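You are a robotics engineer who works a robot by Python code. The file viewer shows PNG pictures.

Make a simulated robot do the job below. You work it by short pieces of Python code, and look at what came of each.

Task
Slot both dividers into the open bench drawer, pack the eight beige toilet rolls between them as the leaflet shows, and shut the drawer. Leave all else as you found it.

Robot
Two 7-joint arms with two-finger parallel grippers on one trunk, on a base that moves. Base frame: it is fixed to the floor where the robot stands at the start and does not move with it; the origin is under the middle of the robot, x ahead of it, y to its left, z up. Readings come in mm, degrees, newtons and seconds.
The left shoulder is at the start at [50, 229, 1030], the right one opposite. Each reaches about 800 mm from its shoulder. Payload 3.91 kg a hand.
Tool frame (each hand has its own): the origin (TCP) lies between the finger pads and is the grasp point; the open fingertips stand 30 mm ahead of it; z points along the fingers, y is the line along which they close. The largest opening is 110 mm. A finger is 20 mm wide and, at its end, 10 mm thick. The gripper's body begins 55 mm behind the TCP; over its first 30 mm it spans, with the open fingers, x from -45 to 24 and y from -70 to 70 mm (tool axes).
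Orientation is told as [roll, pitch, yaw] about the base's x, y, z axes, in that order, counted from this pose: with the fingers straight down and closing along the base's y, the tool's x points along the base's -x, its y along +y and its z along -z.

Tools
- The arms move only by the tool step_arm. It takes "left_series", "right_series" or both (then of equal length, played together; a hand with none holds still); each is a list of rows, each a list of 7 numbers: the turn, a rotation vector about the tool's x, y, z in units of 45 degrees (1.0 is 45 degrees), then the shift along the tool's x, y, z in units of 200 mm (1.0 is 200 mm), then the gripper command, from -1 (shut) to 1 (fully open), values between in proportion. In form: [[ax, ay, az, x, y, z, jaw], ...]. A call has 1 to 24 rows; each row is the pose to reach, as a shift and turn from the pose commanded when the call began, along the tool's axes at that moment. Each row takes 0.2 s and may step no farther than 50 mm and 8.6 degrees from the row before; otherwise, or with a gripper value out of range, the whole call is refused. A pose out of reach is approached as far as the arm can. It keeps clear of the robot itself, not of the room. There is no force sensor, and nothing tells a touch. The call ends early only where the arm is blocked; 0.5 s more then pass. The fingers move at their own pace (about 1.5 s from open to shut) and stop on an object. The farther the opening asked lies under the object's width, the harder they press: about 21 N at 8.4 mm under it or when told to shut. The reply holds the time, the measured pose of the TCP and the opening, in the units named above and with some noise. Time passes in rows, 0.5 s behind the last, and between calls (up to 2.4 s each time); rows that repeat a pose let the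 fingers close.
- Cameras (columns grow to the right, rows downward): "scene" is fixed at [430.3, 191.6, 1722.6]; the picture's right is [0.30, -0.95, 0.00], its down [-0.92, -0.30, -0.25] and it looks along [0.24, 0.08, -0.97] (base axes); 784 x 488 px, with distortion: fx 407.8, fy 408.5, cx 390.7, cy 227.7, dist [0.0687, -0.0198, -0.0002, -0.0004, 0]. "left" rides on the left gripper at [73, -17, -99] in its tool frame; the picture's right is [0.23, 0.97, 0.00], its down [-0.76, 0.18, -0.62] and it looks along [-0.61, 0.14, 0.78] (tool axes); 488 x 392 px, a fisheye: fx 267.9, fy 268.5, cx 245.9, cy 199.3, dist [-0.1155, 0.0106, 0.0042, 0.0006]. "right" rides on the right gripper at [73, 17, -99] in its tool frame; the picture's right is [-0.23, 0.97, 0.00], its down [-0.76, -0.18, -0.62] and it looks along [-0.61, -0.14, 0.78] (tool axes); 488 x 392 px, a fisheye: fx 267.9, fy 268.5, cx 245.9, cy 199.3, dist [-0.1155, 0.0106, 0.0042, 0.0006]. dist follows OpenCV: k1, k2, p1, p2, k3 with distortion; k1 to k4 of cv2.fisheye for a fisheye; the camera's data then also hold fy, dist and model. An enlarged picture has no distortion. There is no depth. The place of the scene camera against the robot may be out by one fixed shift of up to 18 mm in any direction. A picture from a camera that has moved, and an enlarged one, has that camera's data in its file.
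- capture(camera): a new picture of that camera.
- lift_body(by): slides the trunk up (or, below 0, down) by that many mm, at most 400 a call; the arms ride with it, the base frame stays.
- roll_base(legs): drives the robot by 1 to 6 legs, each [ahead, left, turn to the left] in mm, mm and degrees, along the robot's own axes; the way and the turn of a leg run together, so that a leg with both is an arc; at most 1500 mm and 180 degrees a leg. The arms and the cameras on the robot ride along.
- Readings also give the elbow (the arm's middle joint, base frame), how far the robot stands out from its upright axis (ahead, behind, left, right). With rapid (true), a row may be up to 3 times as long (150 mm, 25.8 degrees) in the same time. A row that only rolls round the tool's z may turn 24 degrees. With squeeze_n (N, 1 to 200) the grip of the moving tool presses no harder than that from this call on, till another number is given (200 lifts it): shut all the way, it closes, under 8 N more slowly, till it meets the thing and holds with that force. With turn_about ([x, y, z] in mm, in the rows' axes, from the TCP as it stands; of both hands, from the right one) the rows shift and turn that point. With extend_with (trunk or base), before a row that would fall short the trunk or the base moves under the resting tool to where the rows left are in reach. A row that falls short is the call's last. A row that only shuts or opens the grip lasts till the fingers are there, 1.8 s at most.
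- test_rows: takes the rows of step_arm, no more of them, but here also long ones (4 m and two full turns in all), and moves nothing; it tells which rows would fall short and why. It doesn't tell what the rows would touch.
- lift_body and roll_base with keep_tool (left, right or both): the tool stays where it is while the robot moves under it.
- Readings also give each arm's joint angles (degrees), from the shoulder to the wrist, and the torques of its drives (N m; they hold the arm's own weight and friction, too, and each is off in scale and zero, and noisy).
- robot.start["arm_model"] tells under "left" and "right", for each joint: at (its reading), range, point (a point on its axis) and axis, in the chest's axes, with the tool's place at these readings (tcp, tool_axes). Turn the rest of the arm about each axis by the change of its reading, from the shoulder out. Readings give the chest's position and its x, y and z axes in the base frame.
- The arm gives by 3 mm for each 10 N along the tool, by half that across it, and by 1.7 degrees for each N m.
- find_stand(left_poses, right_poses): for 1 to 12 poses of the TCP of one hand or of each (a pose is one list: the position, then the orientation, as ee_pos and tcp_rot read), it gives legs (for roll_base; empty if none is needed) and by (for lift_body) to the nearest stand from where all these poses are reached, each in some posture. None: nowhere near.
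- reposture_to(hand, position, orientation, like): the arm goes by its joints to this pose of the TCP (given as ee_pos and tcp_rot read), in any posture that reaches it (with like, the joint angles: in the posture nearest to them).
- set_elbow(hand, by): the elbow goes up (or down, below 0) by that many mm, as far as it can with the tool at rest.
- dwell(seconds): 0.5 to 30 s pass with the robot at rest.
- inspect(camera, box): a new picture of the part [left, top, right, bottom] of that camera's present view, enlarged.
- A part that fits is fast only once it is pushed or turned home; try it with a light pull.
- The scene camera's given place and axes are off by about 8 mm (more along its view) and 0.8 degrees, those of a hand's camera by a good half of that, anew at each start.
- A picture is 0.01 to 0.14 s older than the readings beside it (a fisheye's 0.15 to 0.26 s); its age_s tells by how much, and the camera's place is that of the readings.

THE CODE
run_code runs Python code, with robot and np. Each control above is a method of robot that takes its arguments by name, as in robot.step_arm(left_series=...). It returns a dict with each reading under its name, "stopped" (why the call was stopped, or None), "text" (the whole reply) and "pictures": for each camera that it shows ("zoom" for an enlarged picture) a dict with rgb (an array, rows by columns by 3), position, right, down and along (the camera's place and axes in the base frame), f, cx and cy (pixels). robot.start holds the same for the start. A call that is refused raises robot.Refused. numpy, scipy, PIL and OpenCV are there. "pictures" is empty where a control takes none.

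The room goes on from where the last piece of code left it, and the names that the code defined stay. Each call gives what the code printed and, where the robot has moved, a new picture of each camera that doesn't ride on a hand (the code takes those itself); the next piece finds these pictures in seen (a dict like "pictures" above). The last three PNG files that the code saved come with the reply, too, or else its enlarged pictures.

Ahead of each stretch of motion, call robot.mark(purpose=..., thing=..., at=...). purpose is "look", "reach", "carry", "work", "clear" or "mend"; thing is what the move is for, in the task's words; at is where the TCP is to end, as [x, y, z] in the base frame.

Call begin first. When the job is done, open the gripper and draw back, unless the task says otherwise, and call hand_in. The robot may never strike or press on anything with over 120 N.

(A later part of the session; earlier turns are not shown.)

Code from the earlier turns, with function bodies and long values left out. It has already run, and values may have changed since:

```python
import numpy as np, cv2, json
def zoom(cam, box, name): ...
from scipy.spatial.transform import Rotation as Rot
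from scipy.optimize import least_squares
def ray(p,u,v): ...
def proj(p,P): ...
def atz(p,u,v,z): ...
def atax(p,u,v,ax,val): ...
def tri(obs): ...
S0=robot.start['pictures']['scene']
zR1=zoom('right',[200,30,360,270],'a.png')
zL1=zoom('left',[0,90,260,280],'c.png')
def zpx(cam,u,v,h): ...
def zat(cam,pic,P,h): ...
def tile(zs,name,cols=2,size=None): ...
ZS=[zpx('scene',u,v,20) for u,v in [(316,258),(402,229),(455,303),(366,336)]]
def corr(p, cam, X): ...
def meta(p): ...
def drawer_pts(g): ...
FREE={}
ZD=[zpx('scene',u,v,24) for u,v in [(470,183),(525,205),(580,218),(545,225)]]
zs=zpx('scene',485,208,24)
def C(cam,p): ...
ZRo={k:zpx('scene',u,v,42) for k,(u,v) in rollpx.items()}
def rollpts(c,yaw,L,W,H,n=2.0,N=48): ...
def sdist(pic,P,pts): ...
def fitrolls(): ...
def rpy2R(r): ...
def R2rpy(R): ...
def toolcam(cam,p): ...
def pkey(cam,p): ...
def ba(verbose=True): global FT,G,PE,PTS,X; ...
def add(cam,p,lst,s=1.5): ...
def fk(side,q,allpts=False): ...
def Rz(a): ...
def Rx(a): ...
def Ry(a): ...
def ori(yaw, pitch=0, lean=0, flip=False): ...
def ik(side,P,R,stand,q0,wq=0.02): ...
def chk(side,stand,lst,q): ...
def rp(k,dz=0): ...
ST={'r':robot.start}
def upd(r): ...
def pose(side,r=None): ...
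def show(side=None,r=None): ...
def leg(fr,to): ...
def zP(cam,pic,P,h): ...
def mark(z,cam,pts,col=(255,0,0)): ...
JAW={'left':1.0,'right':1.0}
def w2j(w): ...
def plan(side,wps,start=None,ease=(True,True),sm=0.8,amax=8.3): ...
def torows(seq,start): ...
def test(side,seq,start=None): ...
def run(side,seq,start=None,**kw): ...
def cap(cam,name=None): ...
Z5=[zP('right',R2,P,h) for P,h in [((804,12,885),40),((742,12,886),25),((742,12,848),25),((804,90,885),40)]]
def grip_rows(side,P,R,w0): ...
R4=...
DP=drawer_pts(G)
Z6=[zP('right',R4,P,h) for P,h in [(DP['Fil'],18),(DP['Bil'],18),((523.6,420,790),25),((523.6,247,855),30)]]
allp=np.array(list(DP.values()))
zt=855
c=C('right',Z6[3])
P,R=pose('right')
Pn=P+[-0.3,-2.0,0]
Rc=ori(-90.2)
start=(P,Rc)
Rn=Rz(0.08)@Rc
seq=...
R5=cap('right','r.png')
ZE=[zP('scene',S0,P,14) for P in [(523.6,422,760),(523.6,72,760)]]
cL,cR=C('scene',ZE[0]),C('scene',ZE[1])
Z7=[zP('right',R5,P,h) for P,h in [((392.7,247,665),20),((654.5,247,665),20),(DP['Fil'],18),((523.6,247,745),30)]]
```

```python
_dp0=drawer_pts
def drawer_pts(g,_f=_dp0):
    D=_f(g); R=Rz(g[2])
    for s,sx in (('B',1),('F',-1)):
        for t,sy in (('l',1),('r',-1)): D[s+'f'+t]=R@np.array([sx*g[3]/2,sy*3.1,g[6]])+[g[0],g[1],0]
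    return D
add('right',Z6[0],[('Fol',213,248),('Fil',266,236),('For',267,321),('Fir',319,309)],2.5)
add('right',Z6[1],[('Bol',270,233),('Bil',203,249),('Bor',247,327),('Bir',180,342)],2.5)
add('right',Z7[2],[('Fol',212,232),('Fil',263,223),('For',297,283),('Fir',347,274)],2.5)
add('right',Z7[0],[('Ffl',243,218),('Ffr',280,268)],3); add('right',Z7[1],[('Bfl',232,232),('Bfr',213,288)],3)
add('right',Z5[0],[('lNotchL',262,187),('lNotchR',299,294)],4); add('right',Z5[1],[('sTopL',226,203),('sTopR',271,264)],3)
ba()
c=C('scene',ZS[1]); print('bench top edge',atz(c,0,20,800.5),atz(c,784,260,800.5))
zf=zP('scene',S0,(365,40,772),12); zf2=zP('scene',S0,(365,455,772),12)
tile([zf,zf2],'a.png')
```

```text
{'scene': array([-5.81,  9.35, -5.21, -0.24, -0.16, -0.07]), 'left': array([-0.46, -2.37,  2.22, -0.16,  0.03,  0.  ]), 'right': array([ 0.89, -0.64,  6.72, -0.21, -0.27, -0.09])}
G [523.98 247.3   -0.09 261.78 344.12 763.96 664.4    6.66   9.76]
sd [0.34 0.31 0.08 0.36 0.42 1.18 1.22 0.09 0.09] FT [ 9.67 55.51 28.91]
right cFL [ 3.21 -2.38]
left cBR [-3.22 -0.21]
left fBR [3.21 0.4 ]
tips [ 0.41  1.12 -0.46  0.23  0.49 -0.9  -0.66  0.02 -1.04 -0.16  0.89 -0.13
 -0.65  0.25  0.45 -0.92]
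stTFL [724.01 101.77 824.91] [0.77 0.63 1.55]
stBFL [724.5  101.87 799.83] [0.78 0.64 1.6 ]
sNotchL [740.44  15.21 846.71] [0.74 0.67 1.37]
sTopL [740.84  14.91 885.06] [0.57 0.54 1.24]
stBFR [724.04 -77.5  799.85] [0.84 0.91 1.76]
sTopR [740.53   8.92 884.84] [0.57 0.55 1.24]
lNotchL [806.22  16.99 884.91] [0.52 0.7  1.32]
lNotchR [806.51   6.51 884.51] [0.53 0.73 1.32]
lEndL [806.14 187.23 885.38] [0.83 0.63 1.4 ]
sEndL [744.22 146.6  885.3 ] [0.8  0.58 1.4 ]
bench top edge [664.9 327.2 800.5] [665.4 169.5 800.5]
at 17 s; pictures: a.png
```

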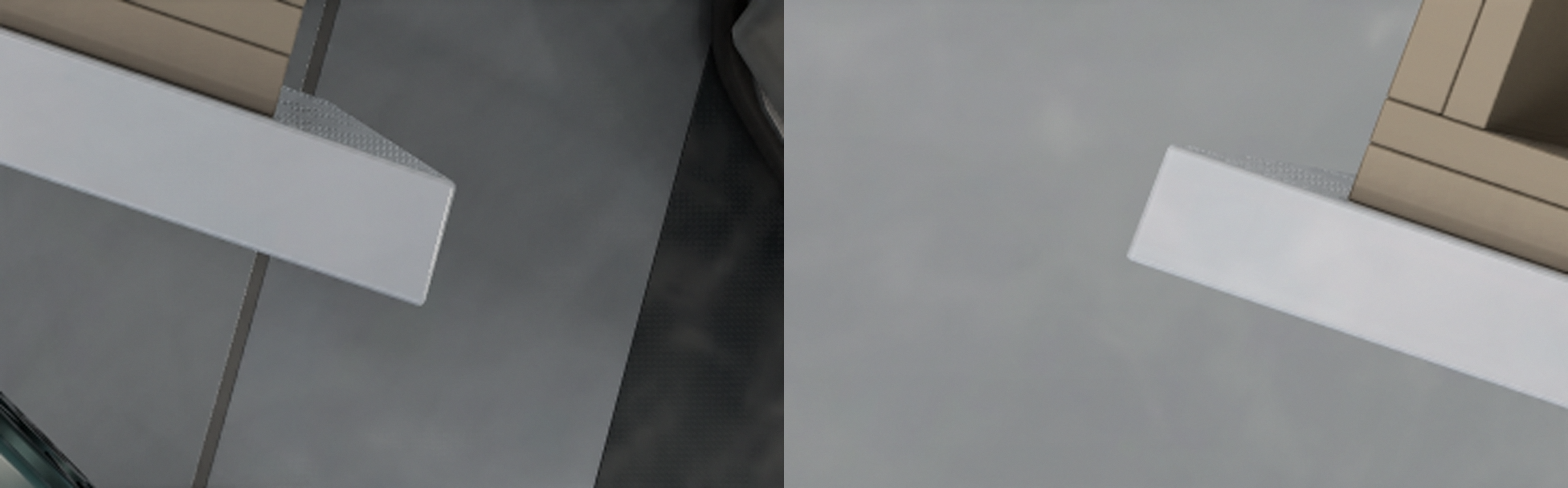

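```python
print('panel corner R',tri([(C('scene',zf),455,185),(C('right',zR1),87,139)]),'L',tri([(C('scene',zf2),1171-784,145),(C('left',zL1),384,346)]))
ZT=800.0
P,R=pose('right')
PS=np.array([742.4,-18.1,877.5]); Rs=ori(-90.07)
seq=[(P+[-1,0,0],R,w2j(18)),(P+[-1,0,0],R,w2j(32))]
JAW['right']=w2j(32)
seq+=plan('right',[(P+[-1,0,90],R,36,35),((610,150,935),Rs,36,45),(PS+[-10,8,62],Rs,36,45),(PS+[0,0,35],Rs,36,28),(PS,Rs,36,22)],start=(P+[-1,0,0],R))
test('right',seq)
robot.mark(purpose='clear',thing='long divider',at=(P+[0,0,90]).tolist())
robot.mark(purpose='reach',thing='short divider',at=PS.tolist())
run('right',seq)
R6=cap('right','r.png')
Z8=[zP('right',R6,P,h) for P,h in [((742,12,885),40),((742,-10,885),40)]]
tile([mark(z,'right',np.array([PTS[n] for n in FREE])) for z in Z8],'a.png')
```

```text
panel corner R (array([376.2,  31.8, 767.1]), [0.7, 0.7]) L (array([377. , 462.7, 767.1]), [0.0, 0.0])
17 rows: every row is in reach
n 17 pos err [-0.8 -0.7  1.6] rot err [0.1, -0.0, -0.13]
right [741.6, -18.8, 879.1] [0.0, 0.1, -90.2] w 35.8 q [83.0, 80.4, -87.4, 127.7, -93.6, 87.2, 17.5] elb [812.2, -311.0, 1083.6] tq [6.25, 1.73, 5.29, 1.34, -0.23, -0.08, 0.17]
t 21.1 base [289.4, -148.3, 60.1] chest [291.5, -148.8, 1091.7] out [436.0, 295.0, 597.0, 594.0]
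at 21 s; pictures: scene, r.png, a.png
```

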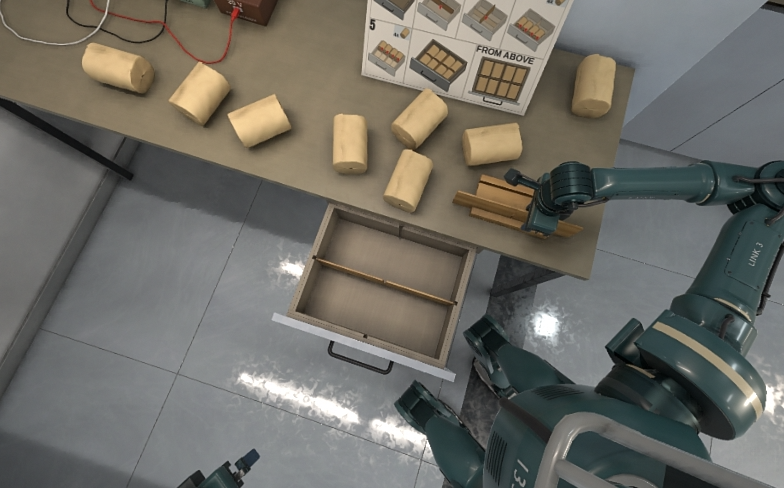

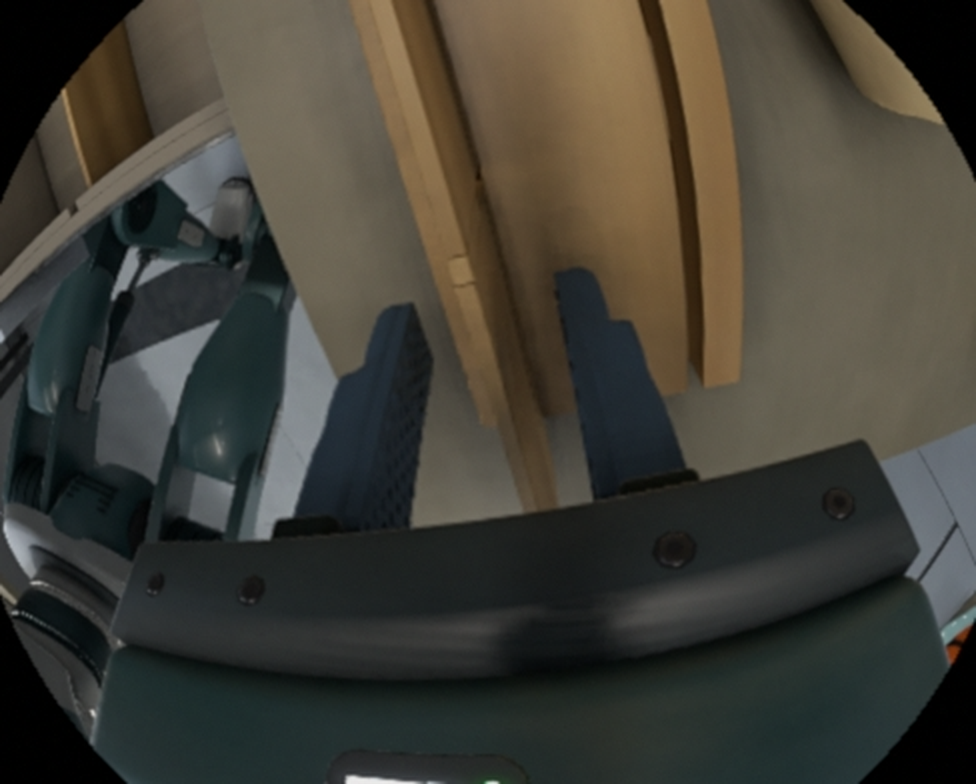

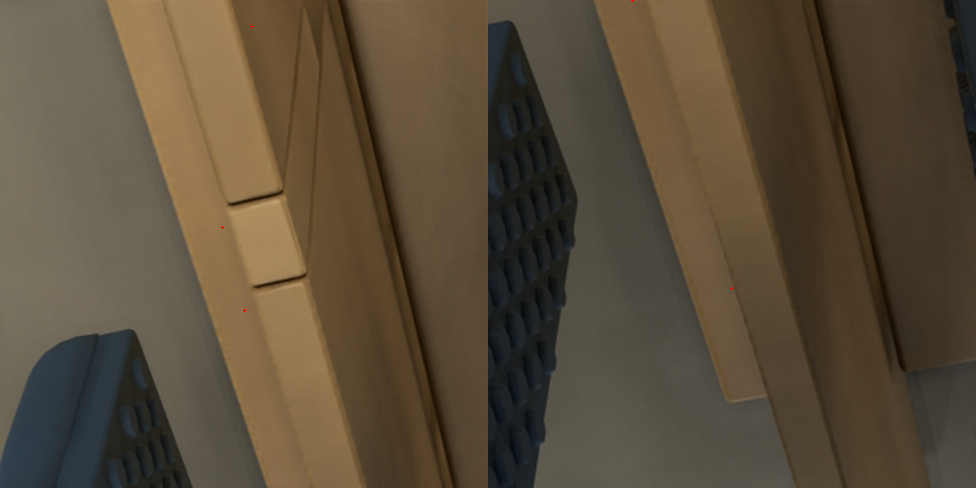

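```python
P,R=pose('right')
PS2=P+[1.4,0,-1.2]
robot.mark(purpose='reach',thing='short divider',at=PS2.tolist())
run('right',grip_rows('right',PS2,Rs,22))
P,R=pose('right')
Rp=ori(-180.08); PH=np.array([489,247.3,851.5])
seq=plan('right',[(P+[0,0,30],R,None,18),(P+[0,0,102],R,None,35),((520,205,968),ori(-172),None,45),(PH+[-14,0,55],Rp,None,38),(PH+[-8,0,10],Rp,None,22),(PH,Rp,None,10)])
test('right',seq)
if 1.0<ST['r']['right_grip_width']<6:
    robot.mark(purpose='carry',thing='short divider',at=[492,247.3,737])
    run('right',seq)
    R7=cap('right','r.png')
    DP=drawer_pts(G); allp=np.array(list(DP.values()))
    ZE=[zP('scene',S0,P,14) for P in [(390,247,800),(658,247,800)]]
    tile([mark(z,'scene',allp) for z in ZE],'a.png')
    Z9=[zP('right',R7,P,h) for P,h in [((524,247,760),25),((524,247,857),30)]]
    tile(Z9,'b.png')
```

```text
n 3 pos err [-0.7  1.4 -0.5] rot err [0.1, -0.1, 0.47]
right [742.3, -17.4, 877.4] [0.1, 0.1, -89.6] w 3.7 q [82.8, 80.4, -87.4, 127.4, -93.8, 87.1, 16.8] elb [812.2, -311.0, 1083.6] tq [6.95, 2.8, 5.56, 1.37, -0.04, -0.02, 0.11]
t 22.1 base [289.4, -148.3, 60.1] chest [291.6, -148.8, 1091.7] out [437.0, 295.0, 597.0, 594.0]
21 rows: every row is in reach
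n 21 pos err [ 1.1 -1.  -0.9] rot err [-0.2, 0.3, -0.12]
right [490.1, 246.3, 850.6] [0.2, -0.3, 179.8] w 3.1 q [89.4, 9.3, -98.1, 86.5, -89.8, 81.8, 137.4] elb [694.4, 34.2, 1085.9] tq [13.66, 1.62, 5.26, 0.64, -0.33, 0.23, 0.05]
t 26.8 base [289.4, -148.3, 60.1] chest [290.3, -149.1, 1090.6] out [504.0, 295.0, 597.0, 318.0]
at 27 s; pictures: scene, r.png, a.png, b.png
```

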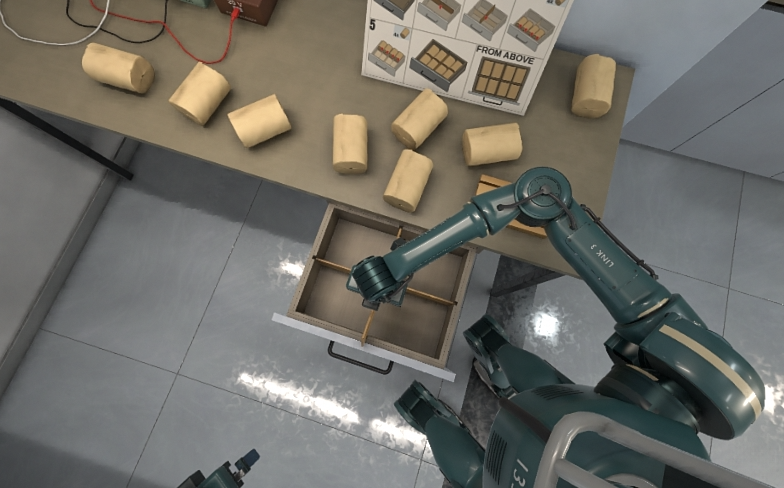

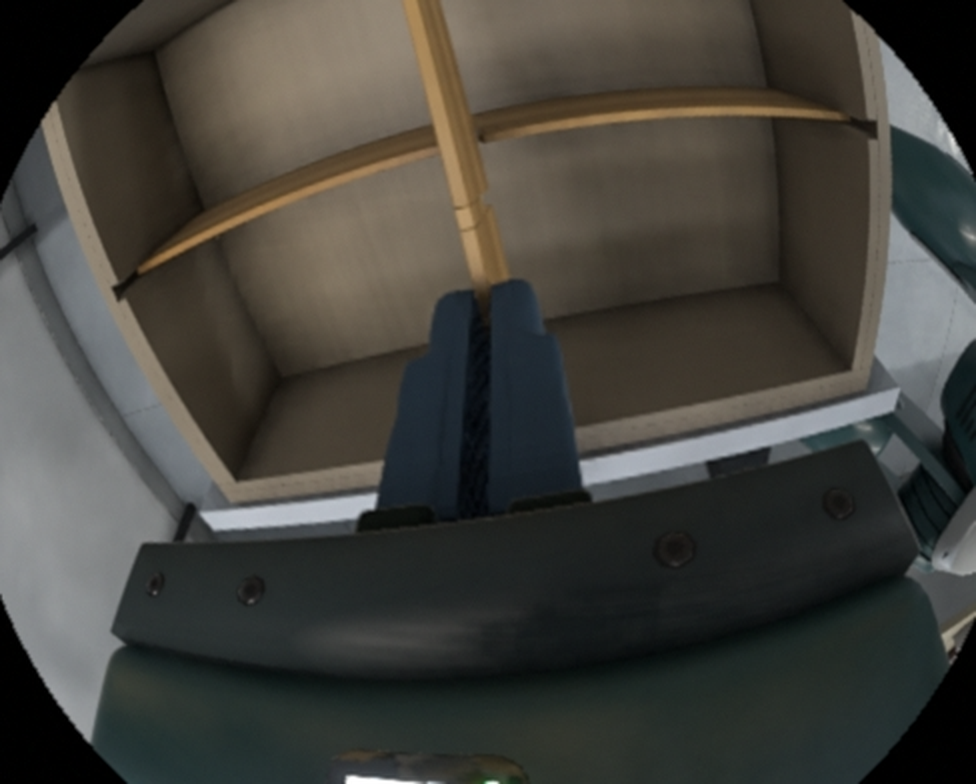

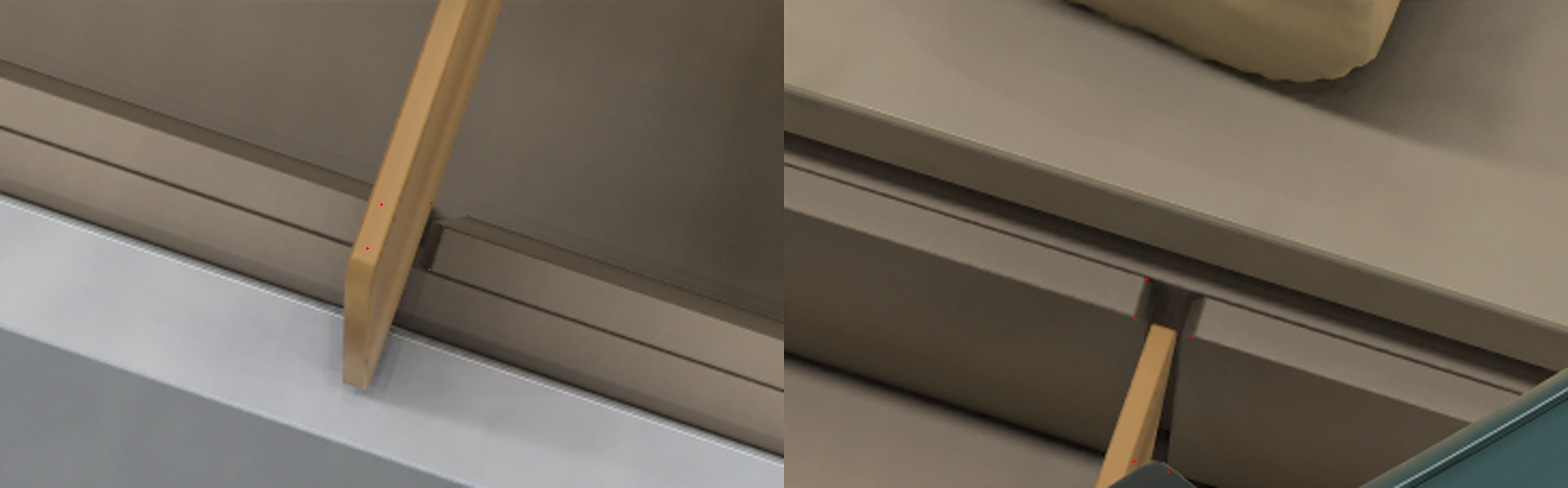

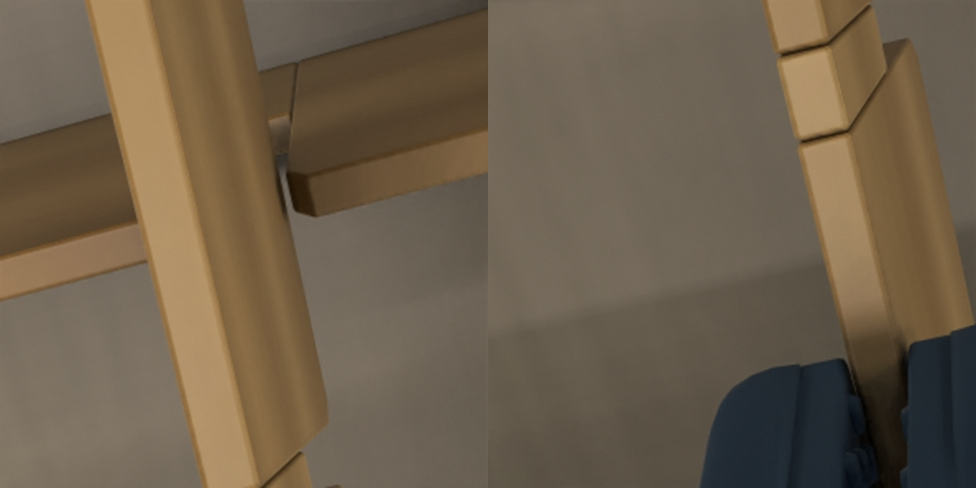

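```python
cF,cB=C('scene',ZE[0]),C('scene',ZE[1]); h0,h1=C('right',Z9[0]),C('right',Z9[1])
# divider frame: x along length (far end +), z up, origin at top centre
def fitdiv(obs,x0):
    def res(x):
        R=Rot.from_euler('yzx',x[3:6],degrees=True).as_matrix(); r=[]
        for c,Pd,u,v,s in obs: r+=list((proj(c,R@np.array(Pd)+x[:3])[0]-[u,v])/s)
        return np.r_[r,x[5]/0.3]
    s=least_squares(res,x0); R=Rot.from_euler('yzx',s.x[3:6],degrees=True).as_matrix()
    with np.printoptions(precision=2): print('pose',s.x,'res',s.fun)
    for n,Pd in [('front bottom',(-136,0,-80)),('far bottom',(136,0,-80)),('front top',(-136,0,0)),('far top',(136,0,0))]: print(n,R@np.array(Pd)+s.x[:3])
    return s.x
obs=[(cF,(-134,0,0),362,256,3),(cF,(-136.3,0,-76),356,385,3),(cB,(134.5,0,0),1164-784,327,3),
(h1,(3,1.9,0),779-488,55,8),(h1,(3,-1.9,0),830-488,44,8),(h1,(-3,1.9,0),801-488,143,8),(h1,(-3,-1.9,0),849-488,132,8),(h1,(3,-1.9,-38.3),870-488,6,10)]
DV=fitdiv(obs,[520,247,850,10,0,0])
zz=[zpx('right',205,15,30),zpx('right',235,100,30)]
tile(zz,'b.png')
Lc=cap('left','l.png')
```

```text
pose [518.47 246.39 817.93  13.48  -0.32  -0.13] res [ 0.68  0.19 -0.4  -0.36  0.13  0.3  -0.33  0.15 -0.05 -0.06 -0.4   0.21
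  0.14  0.07  0.1  -0.21 -0.43]
front bottom [367.6 247.1 771.8]
far bottom [632.1 245.5 708.4]
front top [386.2 247.2 849.6]
far top [650.7 245.6 786.2]
at 27 s; pictures: b.png, l.png
```

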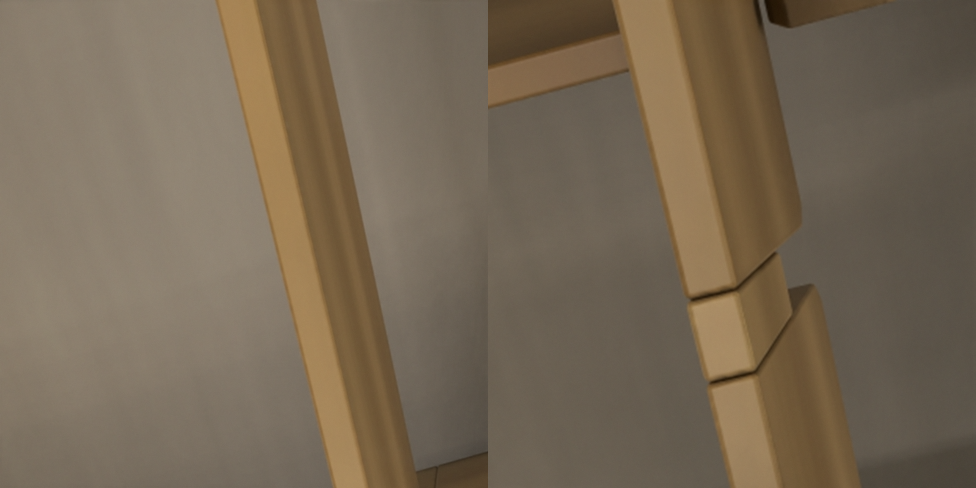

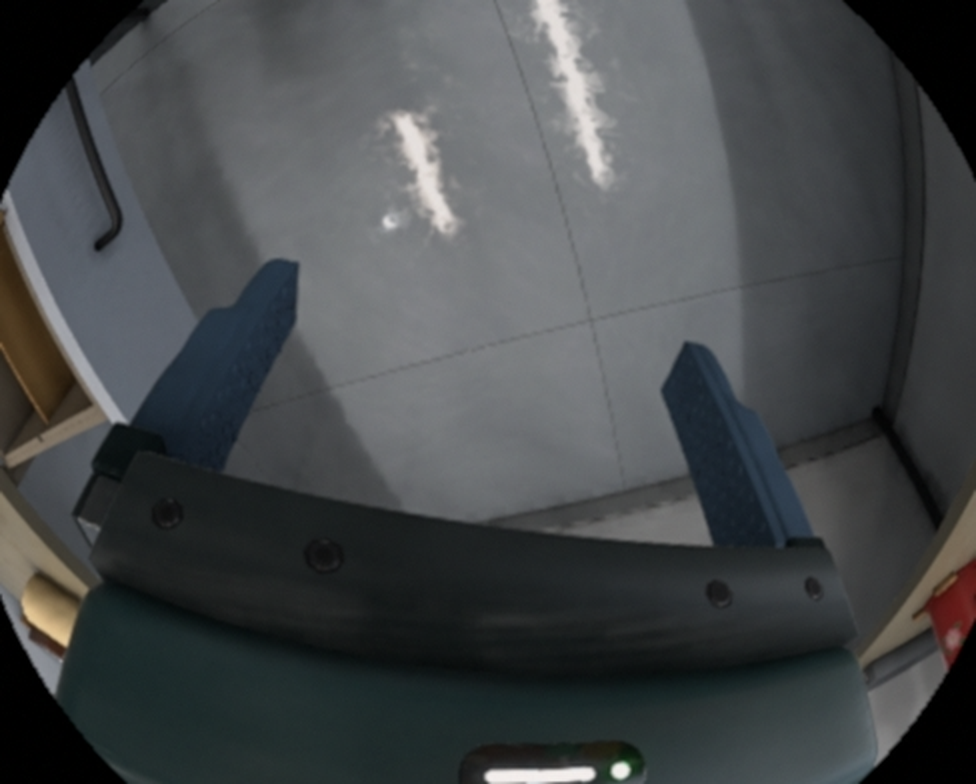

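```python
zF=zpx('scene',408,180,42); zS=zpx('scene',545,225,24); zG=zpx('scene',492,144,42); zS2=zpx('scene',485,208,24)
tile([(zF['rgb']//2+ZRo['F']['rgb']//2),(zG['rgb']//2+ZRo['G']['rgb']//2),(zS['rgb']//2+ZD[3]['rgb']//2),(zS2['rgb']//2+zs['rgb']//2)],'a.png')
zl=zP('left',Lc,(380,247,770),14); zl_=zP('left',Lc,(500,247,790),40); tile([zl,zl_],'b.png')
```

```text
at 27 s; pictures: a.png, b.png
```

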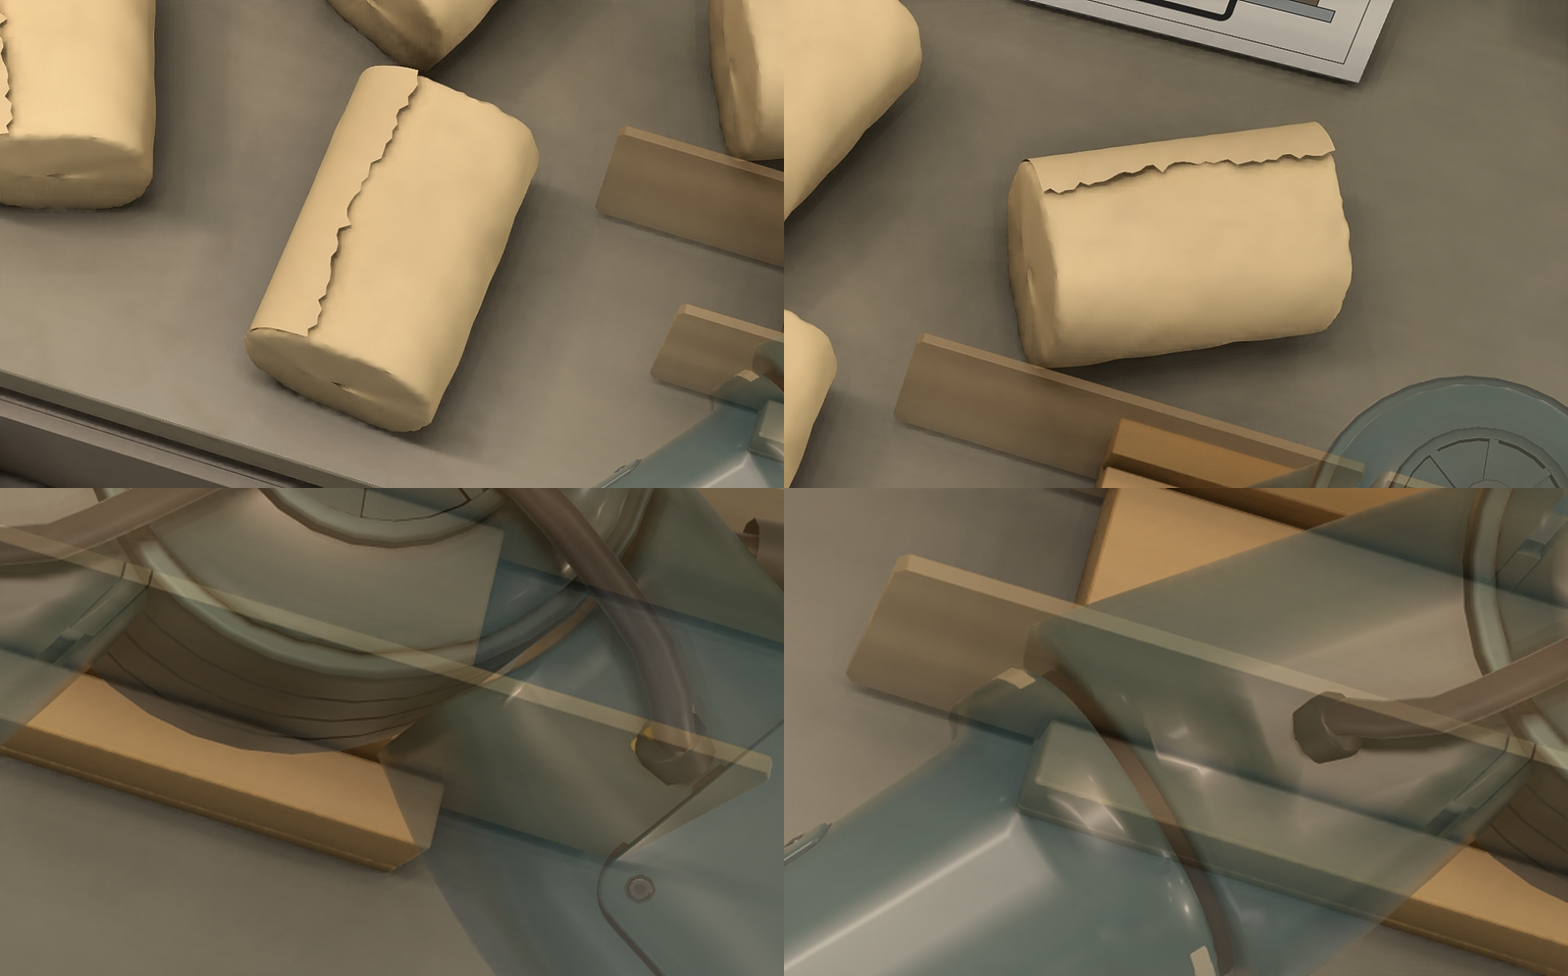

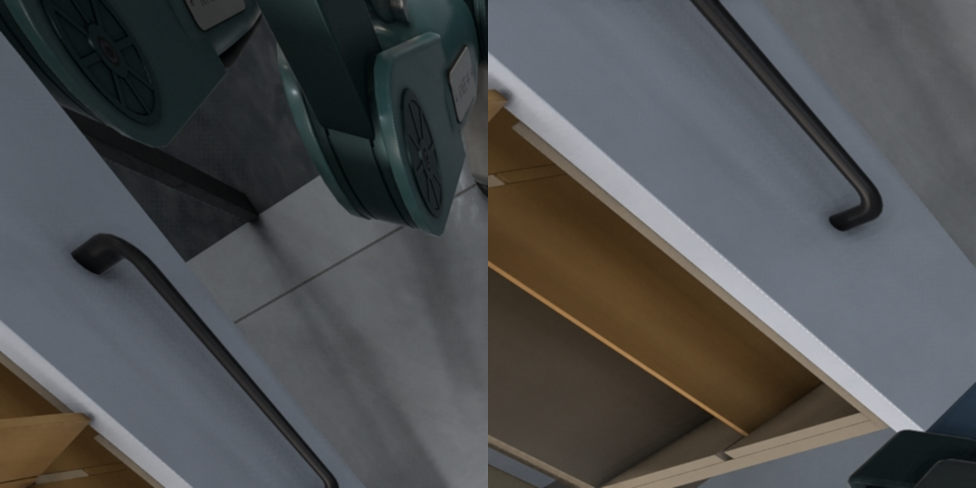

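```python
P,R=pose('right'); R=ori(-180.15)
Q=np.array([376.5,P[1],767.1])
robot.mark(purpose='mend',thing='short divider',at=[500,246.3,795])
wps=[(Q+Ry(a)@(P-Q),Ry(a)@R,None,6) for a in (3,6,9)]
seq=plan('right',wps,start=(P,R))
Pe,Re=seq[-1][:2]
seq+=[(Pe,Re,w2j(11)),(Pe,Re,w2j(11))]
run('right',seq,(P,R))
R8=cap('right','r.png')
ZE=[zP('scene',S0,P,16) for P in [(385,247,800),(650,247,760)]]
tile(ZE,'a.png')
Z9=[zP('right',R8,P,h) for P,h in [((524,247,745),25),((524,247,793),30)]]
tile(Z9,'b.png')
```

```text
n 7 pos err [0.5 1.  0.7] rot err [0.02, -0.0, -0.15]
right [502.3, 247.3, 832.5] [0.0, -9.0, 179.7] w 10.8 q [84.9, 14.4, -95.9, 86.0, -87.6, 76.6, 131.1] elb [712.5, 11.8, 1060.8] tq [14.03, 1.18, 6.09, 1.44, -0.09, -0.12, 0.09]
t 28.5 base [289.4, -148.3, 60.1] chest [290.3, -149.0, 1090.6] out [517.0, 295.0, 597.0, 347.0]
at 29 s; pictures: scene, r.png, a.png, b.png
```

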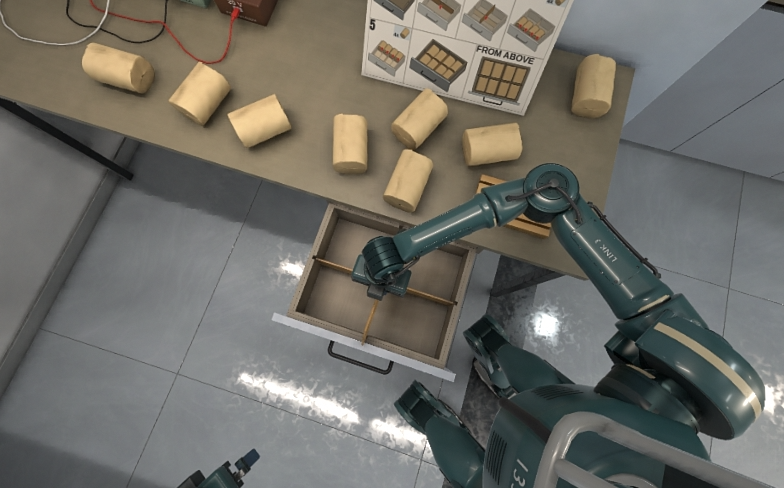

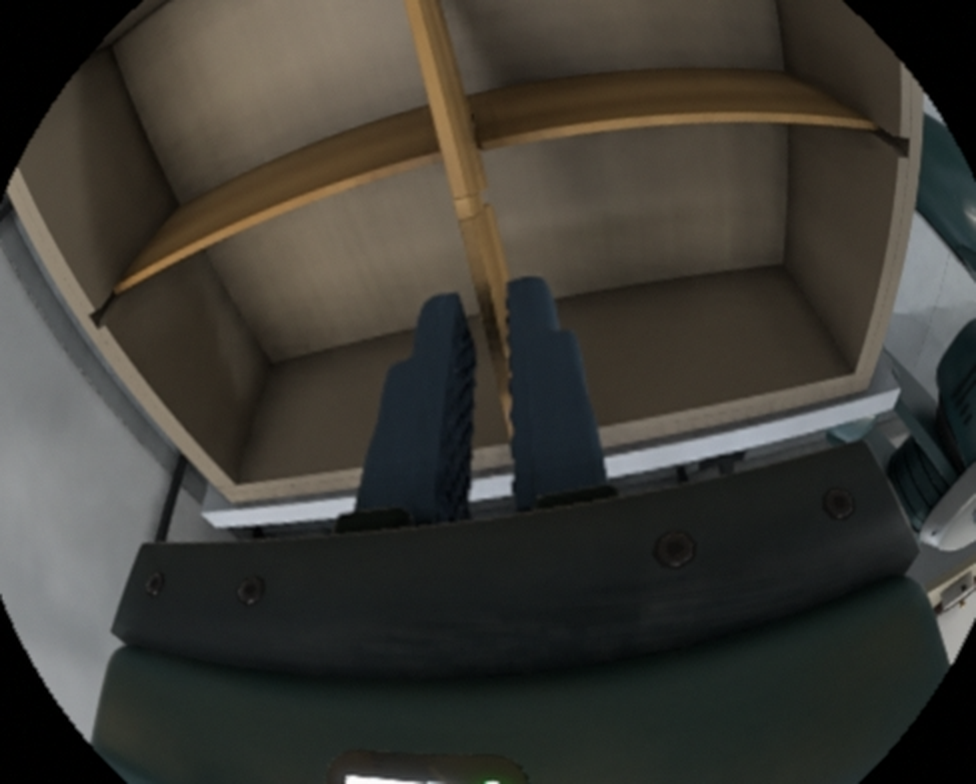

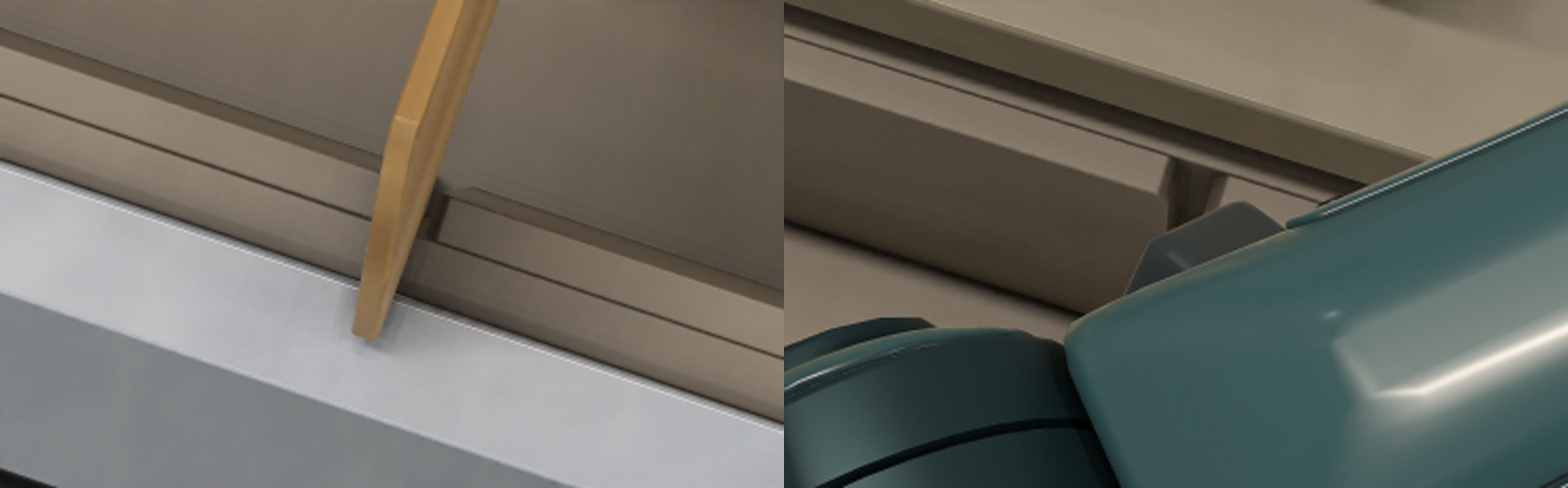

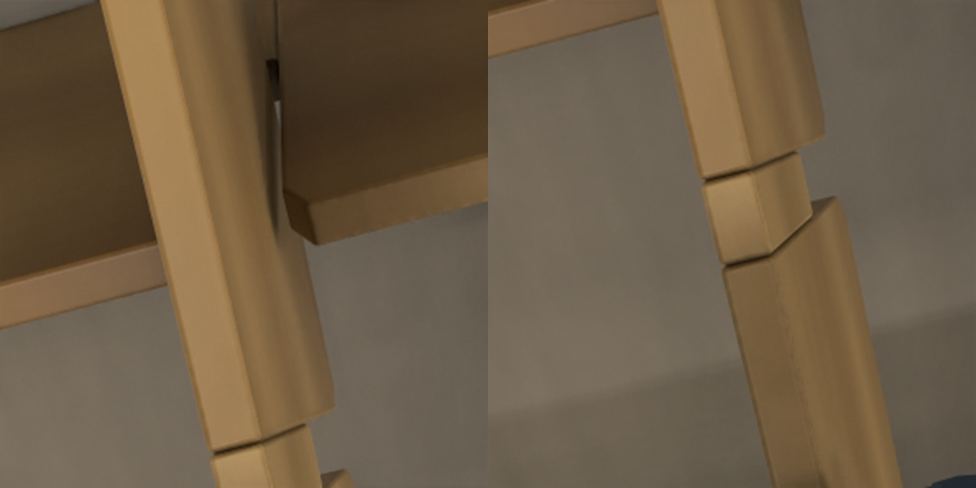

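```python
cF=C('scene',ZE[0]); h1=C('right',Z9[1])
obs=[(cF,(-134,0,0),407,118,3),(cF,(-136.3,0,-76),365,337,3),
(h1,(3,1.9,0),703-488,181,8),(h1,(3,-1.9,0),751-488,170,8),(h1,(-3,1.9,0),724-488,266,8),(h1,(-3,-1.9,0),771-488,254,8),(h1,(3,-1.9,-38.3),797-488,152,10)]
DV=fitdiv(obs,[524,247,792,22,0,0])
```

```text
pose [525.73 246.48 789.59  23.92  -0.4   -0.06] res [ 0.23  0.05 -0.22  0.02 -0.23 -0.06  0.23 -0.25 -0.28  0.18  0.2   0.19
 -0.01 -0.16 -0.19]
front bottom [369.  247.6 771.6]
far bottom [617.6 245.7 661.3]
front top [401.4 247.4 844.7]
far top [650.1 245.6 734.5]
at 29 s; pictures: none, as the robot has not moved
```

```python
a=23.6; Rg2=Ry(a)@ori(-180.35); Pg2=np.array([525.7,246.5,789.8])+Ry(a)@np.array([-24,0,-7.5])
robot.mark(purpose='mend',thing='short divider',at=Pg2.tolist())
seq=plan('right',[(Pg2,Rg2,14,12)])+[(Pg2,Rg2,-1.0),(Pg2,Rg2,-1.0)]
run('right',seq)
P,R=pose('right')
PH=np.array([522-24,247.0,850.0]); Rp=ori(-180.1)
seq=plan('right',[(P+[-4,0,10],R,None,8),(PH+[-4,0,3],Rp,None,14),(PH,Rp,None,6)])
if 1.0<ST['r']['right_grip_width']<6:
    robot.mark(purpose='carry',thing='short divider',at=[500,247,737])
    run('right',seq)
    R9=cap('right','r.png')
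    ZE=[zP('scene',S0,P,14) for P in [(390,247,800),(658,247,800)]]
    tile([mark(z,'scene',allp) for z in ZE],'a.png')
    Z9=[zP('right',R9,P,h) for P,h in [((524,247,760),25),((524,247,857),30)]]
    tile(Z9,'b.png')
```

```text
n 7 pos err [-0.2  0.  -0.4] rot err [-0.14, -0.1, 0.04]
right [500.5, 246.5, 792.1] [0.3, -23.5, 179.6] w 3.5 q [75.7, 18.4, -92.2, 81.8, -82.0, 69.2, 119.6] elb [728.7, -7.8, 1013.2] tq [14.18, 1.29, 6.0, 2.16, 0.29, -0.18, 0.13]
t 30.6 base [289.4, -148.3, 60.1] chest [290.4, -149.0, 1090.6] out [539.0, 295.0, 597.0, 368.0]
n 7 pos err [ 1.6 -0.7 -0.2] rot err [-0.2, -0.1, -0.3]
right [499.6, 246.3, 849.8] [0.2, 0.1, 179.6] w 3.5 q [89.3, 10.4, -98.2, 86.9, -90.2, 81.9, 136.9] elb [702.1, 32.9, 1085.2] tq [13.42, 1.6, 6.49, 1.21, -0.09, -0.04, 0.07]
t 32.3 base [289.4, -148.3, 60.1] chest [290.4, -149.0, 1090.6] out [507.0, 295.0, 597.0, 324.0]
at 32 s; pictures: scene, r.png, a.png, b.png
```

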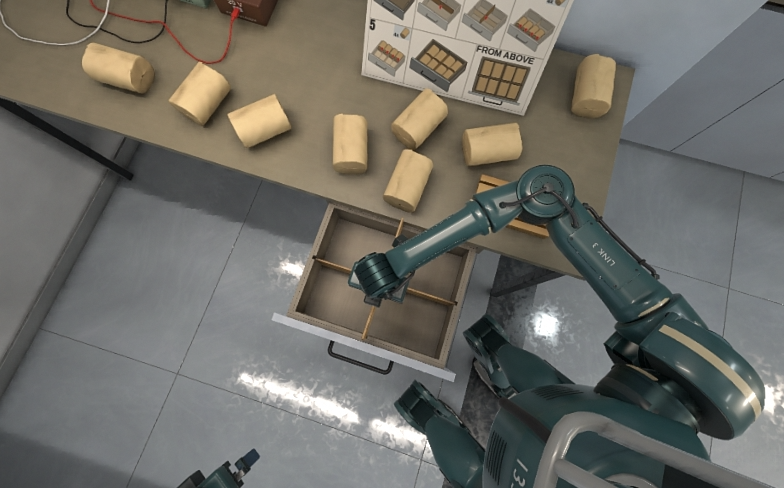

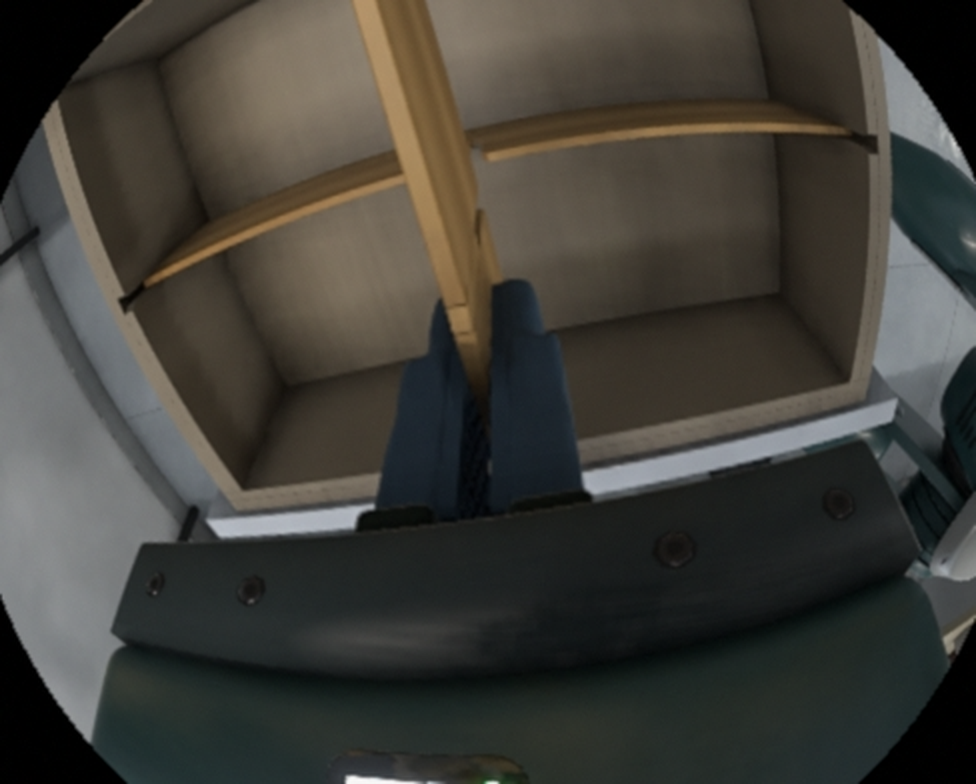

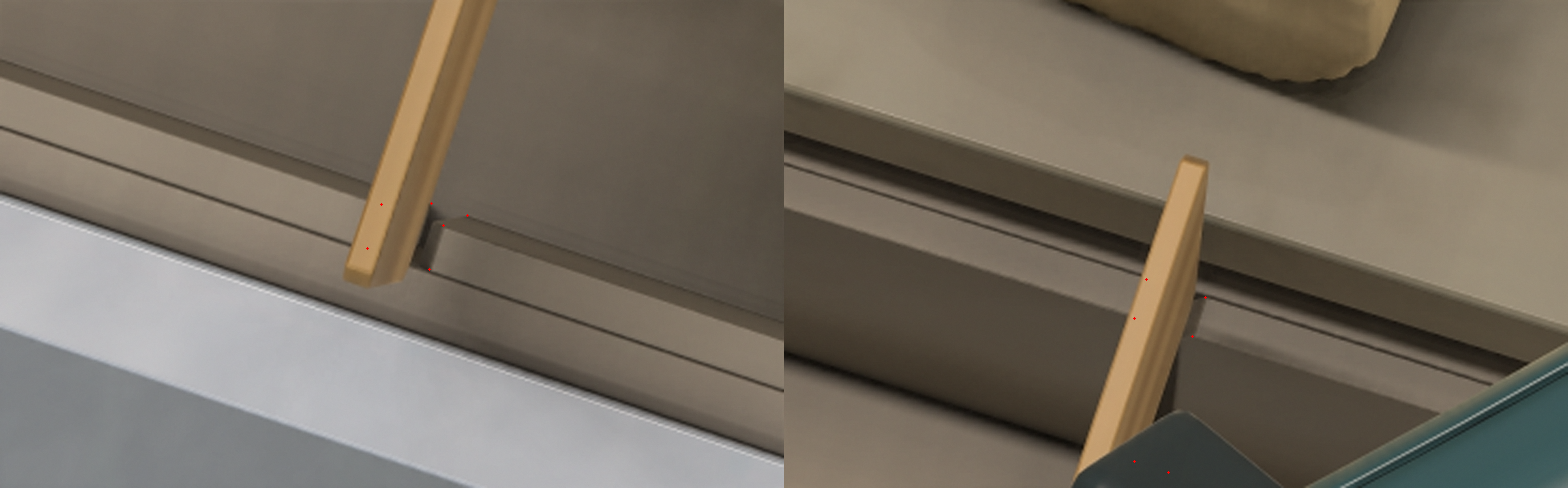

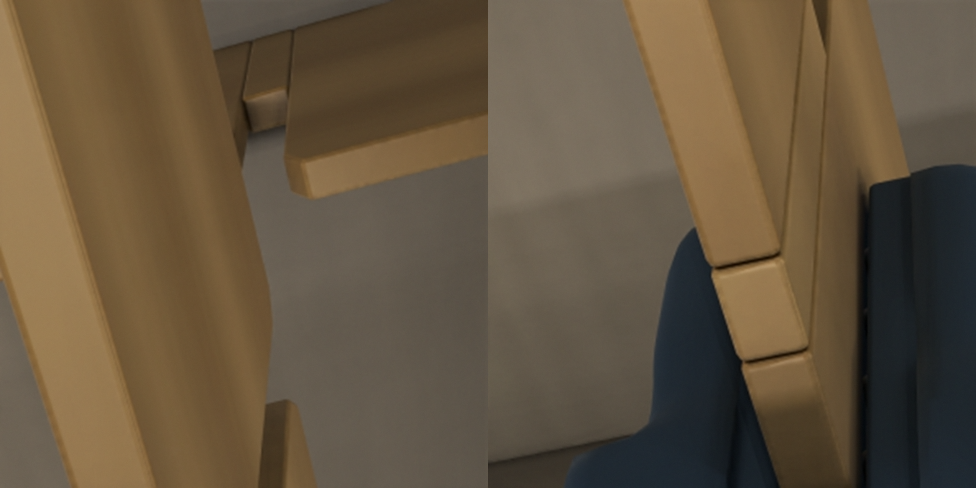

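```python
cF,cB=C('scene',ZE[0]),C('scene',ZE[1]); h0,h1=C('right',Z9[0]),C('right',Z9[1])
obs=[(cF,(-134,0,0),360,269,3),(cF,(-136.3,-1.9,-76),404,280,3),(cB,(134.3,0,0),1195-784,162,3),
(h1,(3,1.9,0),711-488,269,10),(h1,(3,-1.9,0),779-488,257,10),(h1,(-3,1.9,0),742-488,364,10),(h1,(-3,-1.9,0),809-488,349,10),(h1,(3,-1.9,-38.3),806-488,-5,14)]
DV=fitdiv(obs,[524,247,857,0,0,0])
print('slots F',DP['Fol'],DP['For'],'B',DP['Bol'],DP['Bor'])
print('scene slots',atz(cF,427,268,G[5]),atz(cB,1205-784,296,G[5]))
print('long notch right corner',atz(h0,304,160,744.4),atz(h0,312,198,744.4),'bottom',atz(h0,246,97,705.4),atz(h0,287,88,705.4))
```

```text
pose [521.53 245.98 859.35   0.37  -0.31  -0.09] res [ 0.07 -1.81 -0.23 -0.5  -1.28  0.91  0.57  0.3   0.75  0.04  0.54  0.32
  0.59  0.46  0.24 -0.38 -0.28]
front bottom [385.  246.6 780.2]
far bottom [657.  245.1 778.5]
front top [385.5 246.7 860.2]
far top [657.5 245.2 858.5]
slots F [386.4 252.4 764. ] [386.4 242.6 764. ] B [661.5 252.  764. ] [661.5 242.2 764. ]
scene slots [386.5 242.9 764. ] [661.8 242.3 764. ]
long notch right corner [528.5 240.9 744.4] [524.9 240.9 744.4] bottom [528.8 248.2 705.4] [528.6 243.3 705.4]
at 32 s; pictures: none, as the robot has not moved
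```

```python
P,R=pose('right')
Rn=Rz(0.22)@Ry(-0.3)@R; Pn=P+[2.5,0.9,0]
seq=plan('right',[(Pn+[0,0,-6],Rn,None,6),(Pn+[0,0,-26],Rn,None,8),((Pn[0],Pn[1],750),Rn,None,14),((Pn[0],Pn[1],735.5),Rn,None,8)])
robot.mark(purpose='carry',thing='short divider',at=[502,247,735.5])
run('right',seq)
R10=cap('right','r.png')
ZE=[zP('scene',S0,P,14) for P in [(390,247,760),(658,247,760)]]
tile([mark(z,'scene',allp) for z in ZE],'a.png')
Z9=[zP('right',R10,P,h) for P,h in [((524,247,744),45),((560,247,665),40)]]
tile(Z9,'b.png')
```

```text
n 12 pos err [-0.4  0.4  0.2] rot err [0.2, 0.0, 0.38]
right [501.7, 247.6, 735.7] [0.0, 0.4, -179.8] w 3.5 q [78.2, 7.5, -104.9, 78.8, -99.0, 72.1, 134.1] elb [685.9, 26.9, 1023.4] tq [13.5, -0.14, 5.56, 1.21, -0.14, 0.0, 0.11]
t 35.1 base [289.4, -148.3, 60.1] chest [290.3, -149.0, 1090.6] out [510.0, 295.0, 597.0, 315.0]
at 35 s; pictures: scene, r.png, a.png, b.png
```

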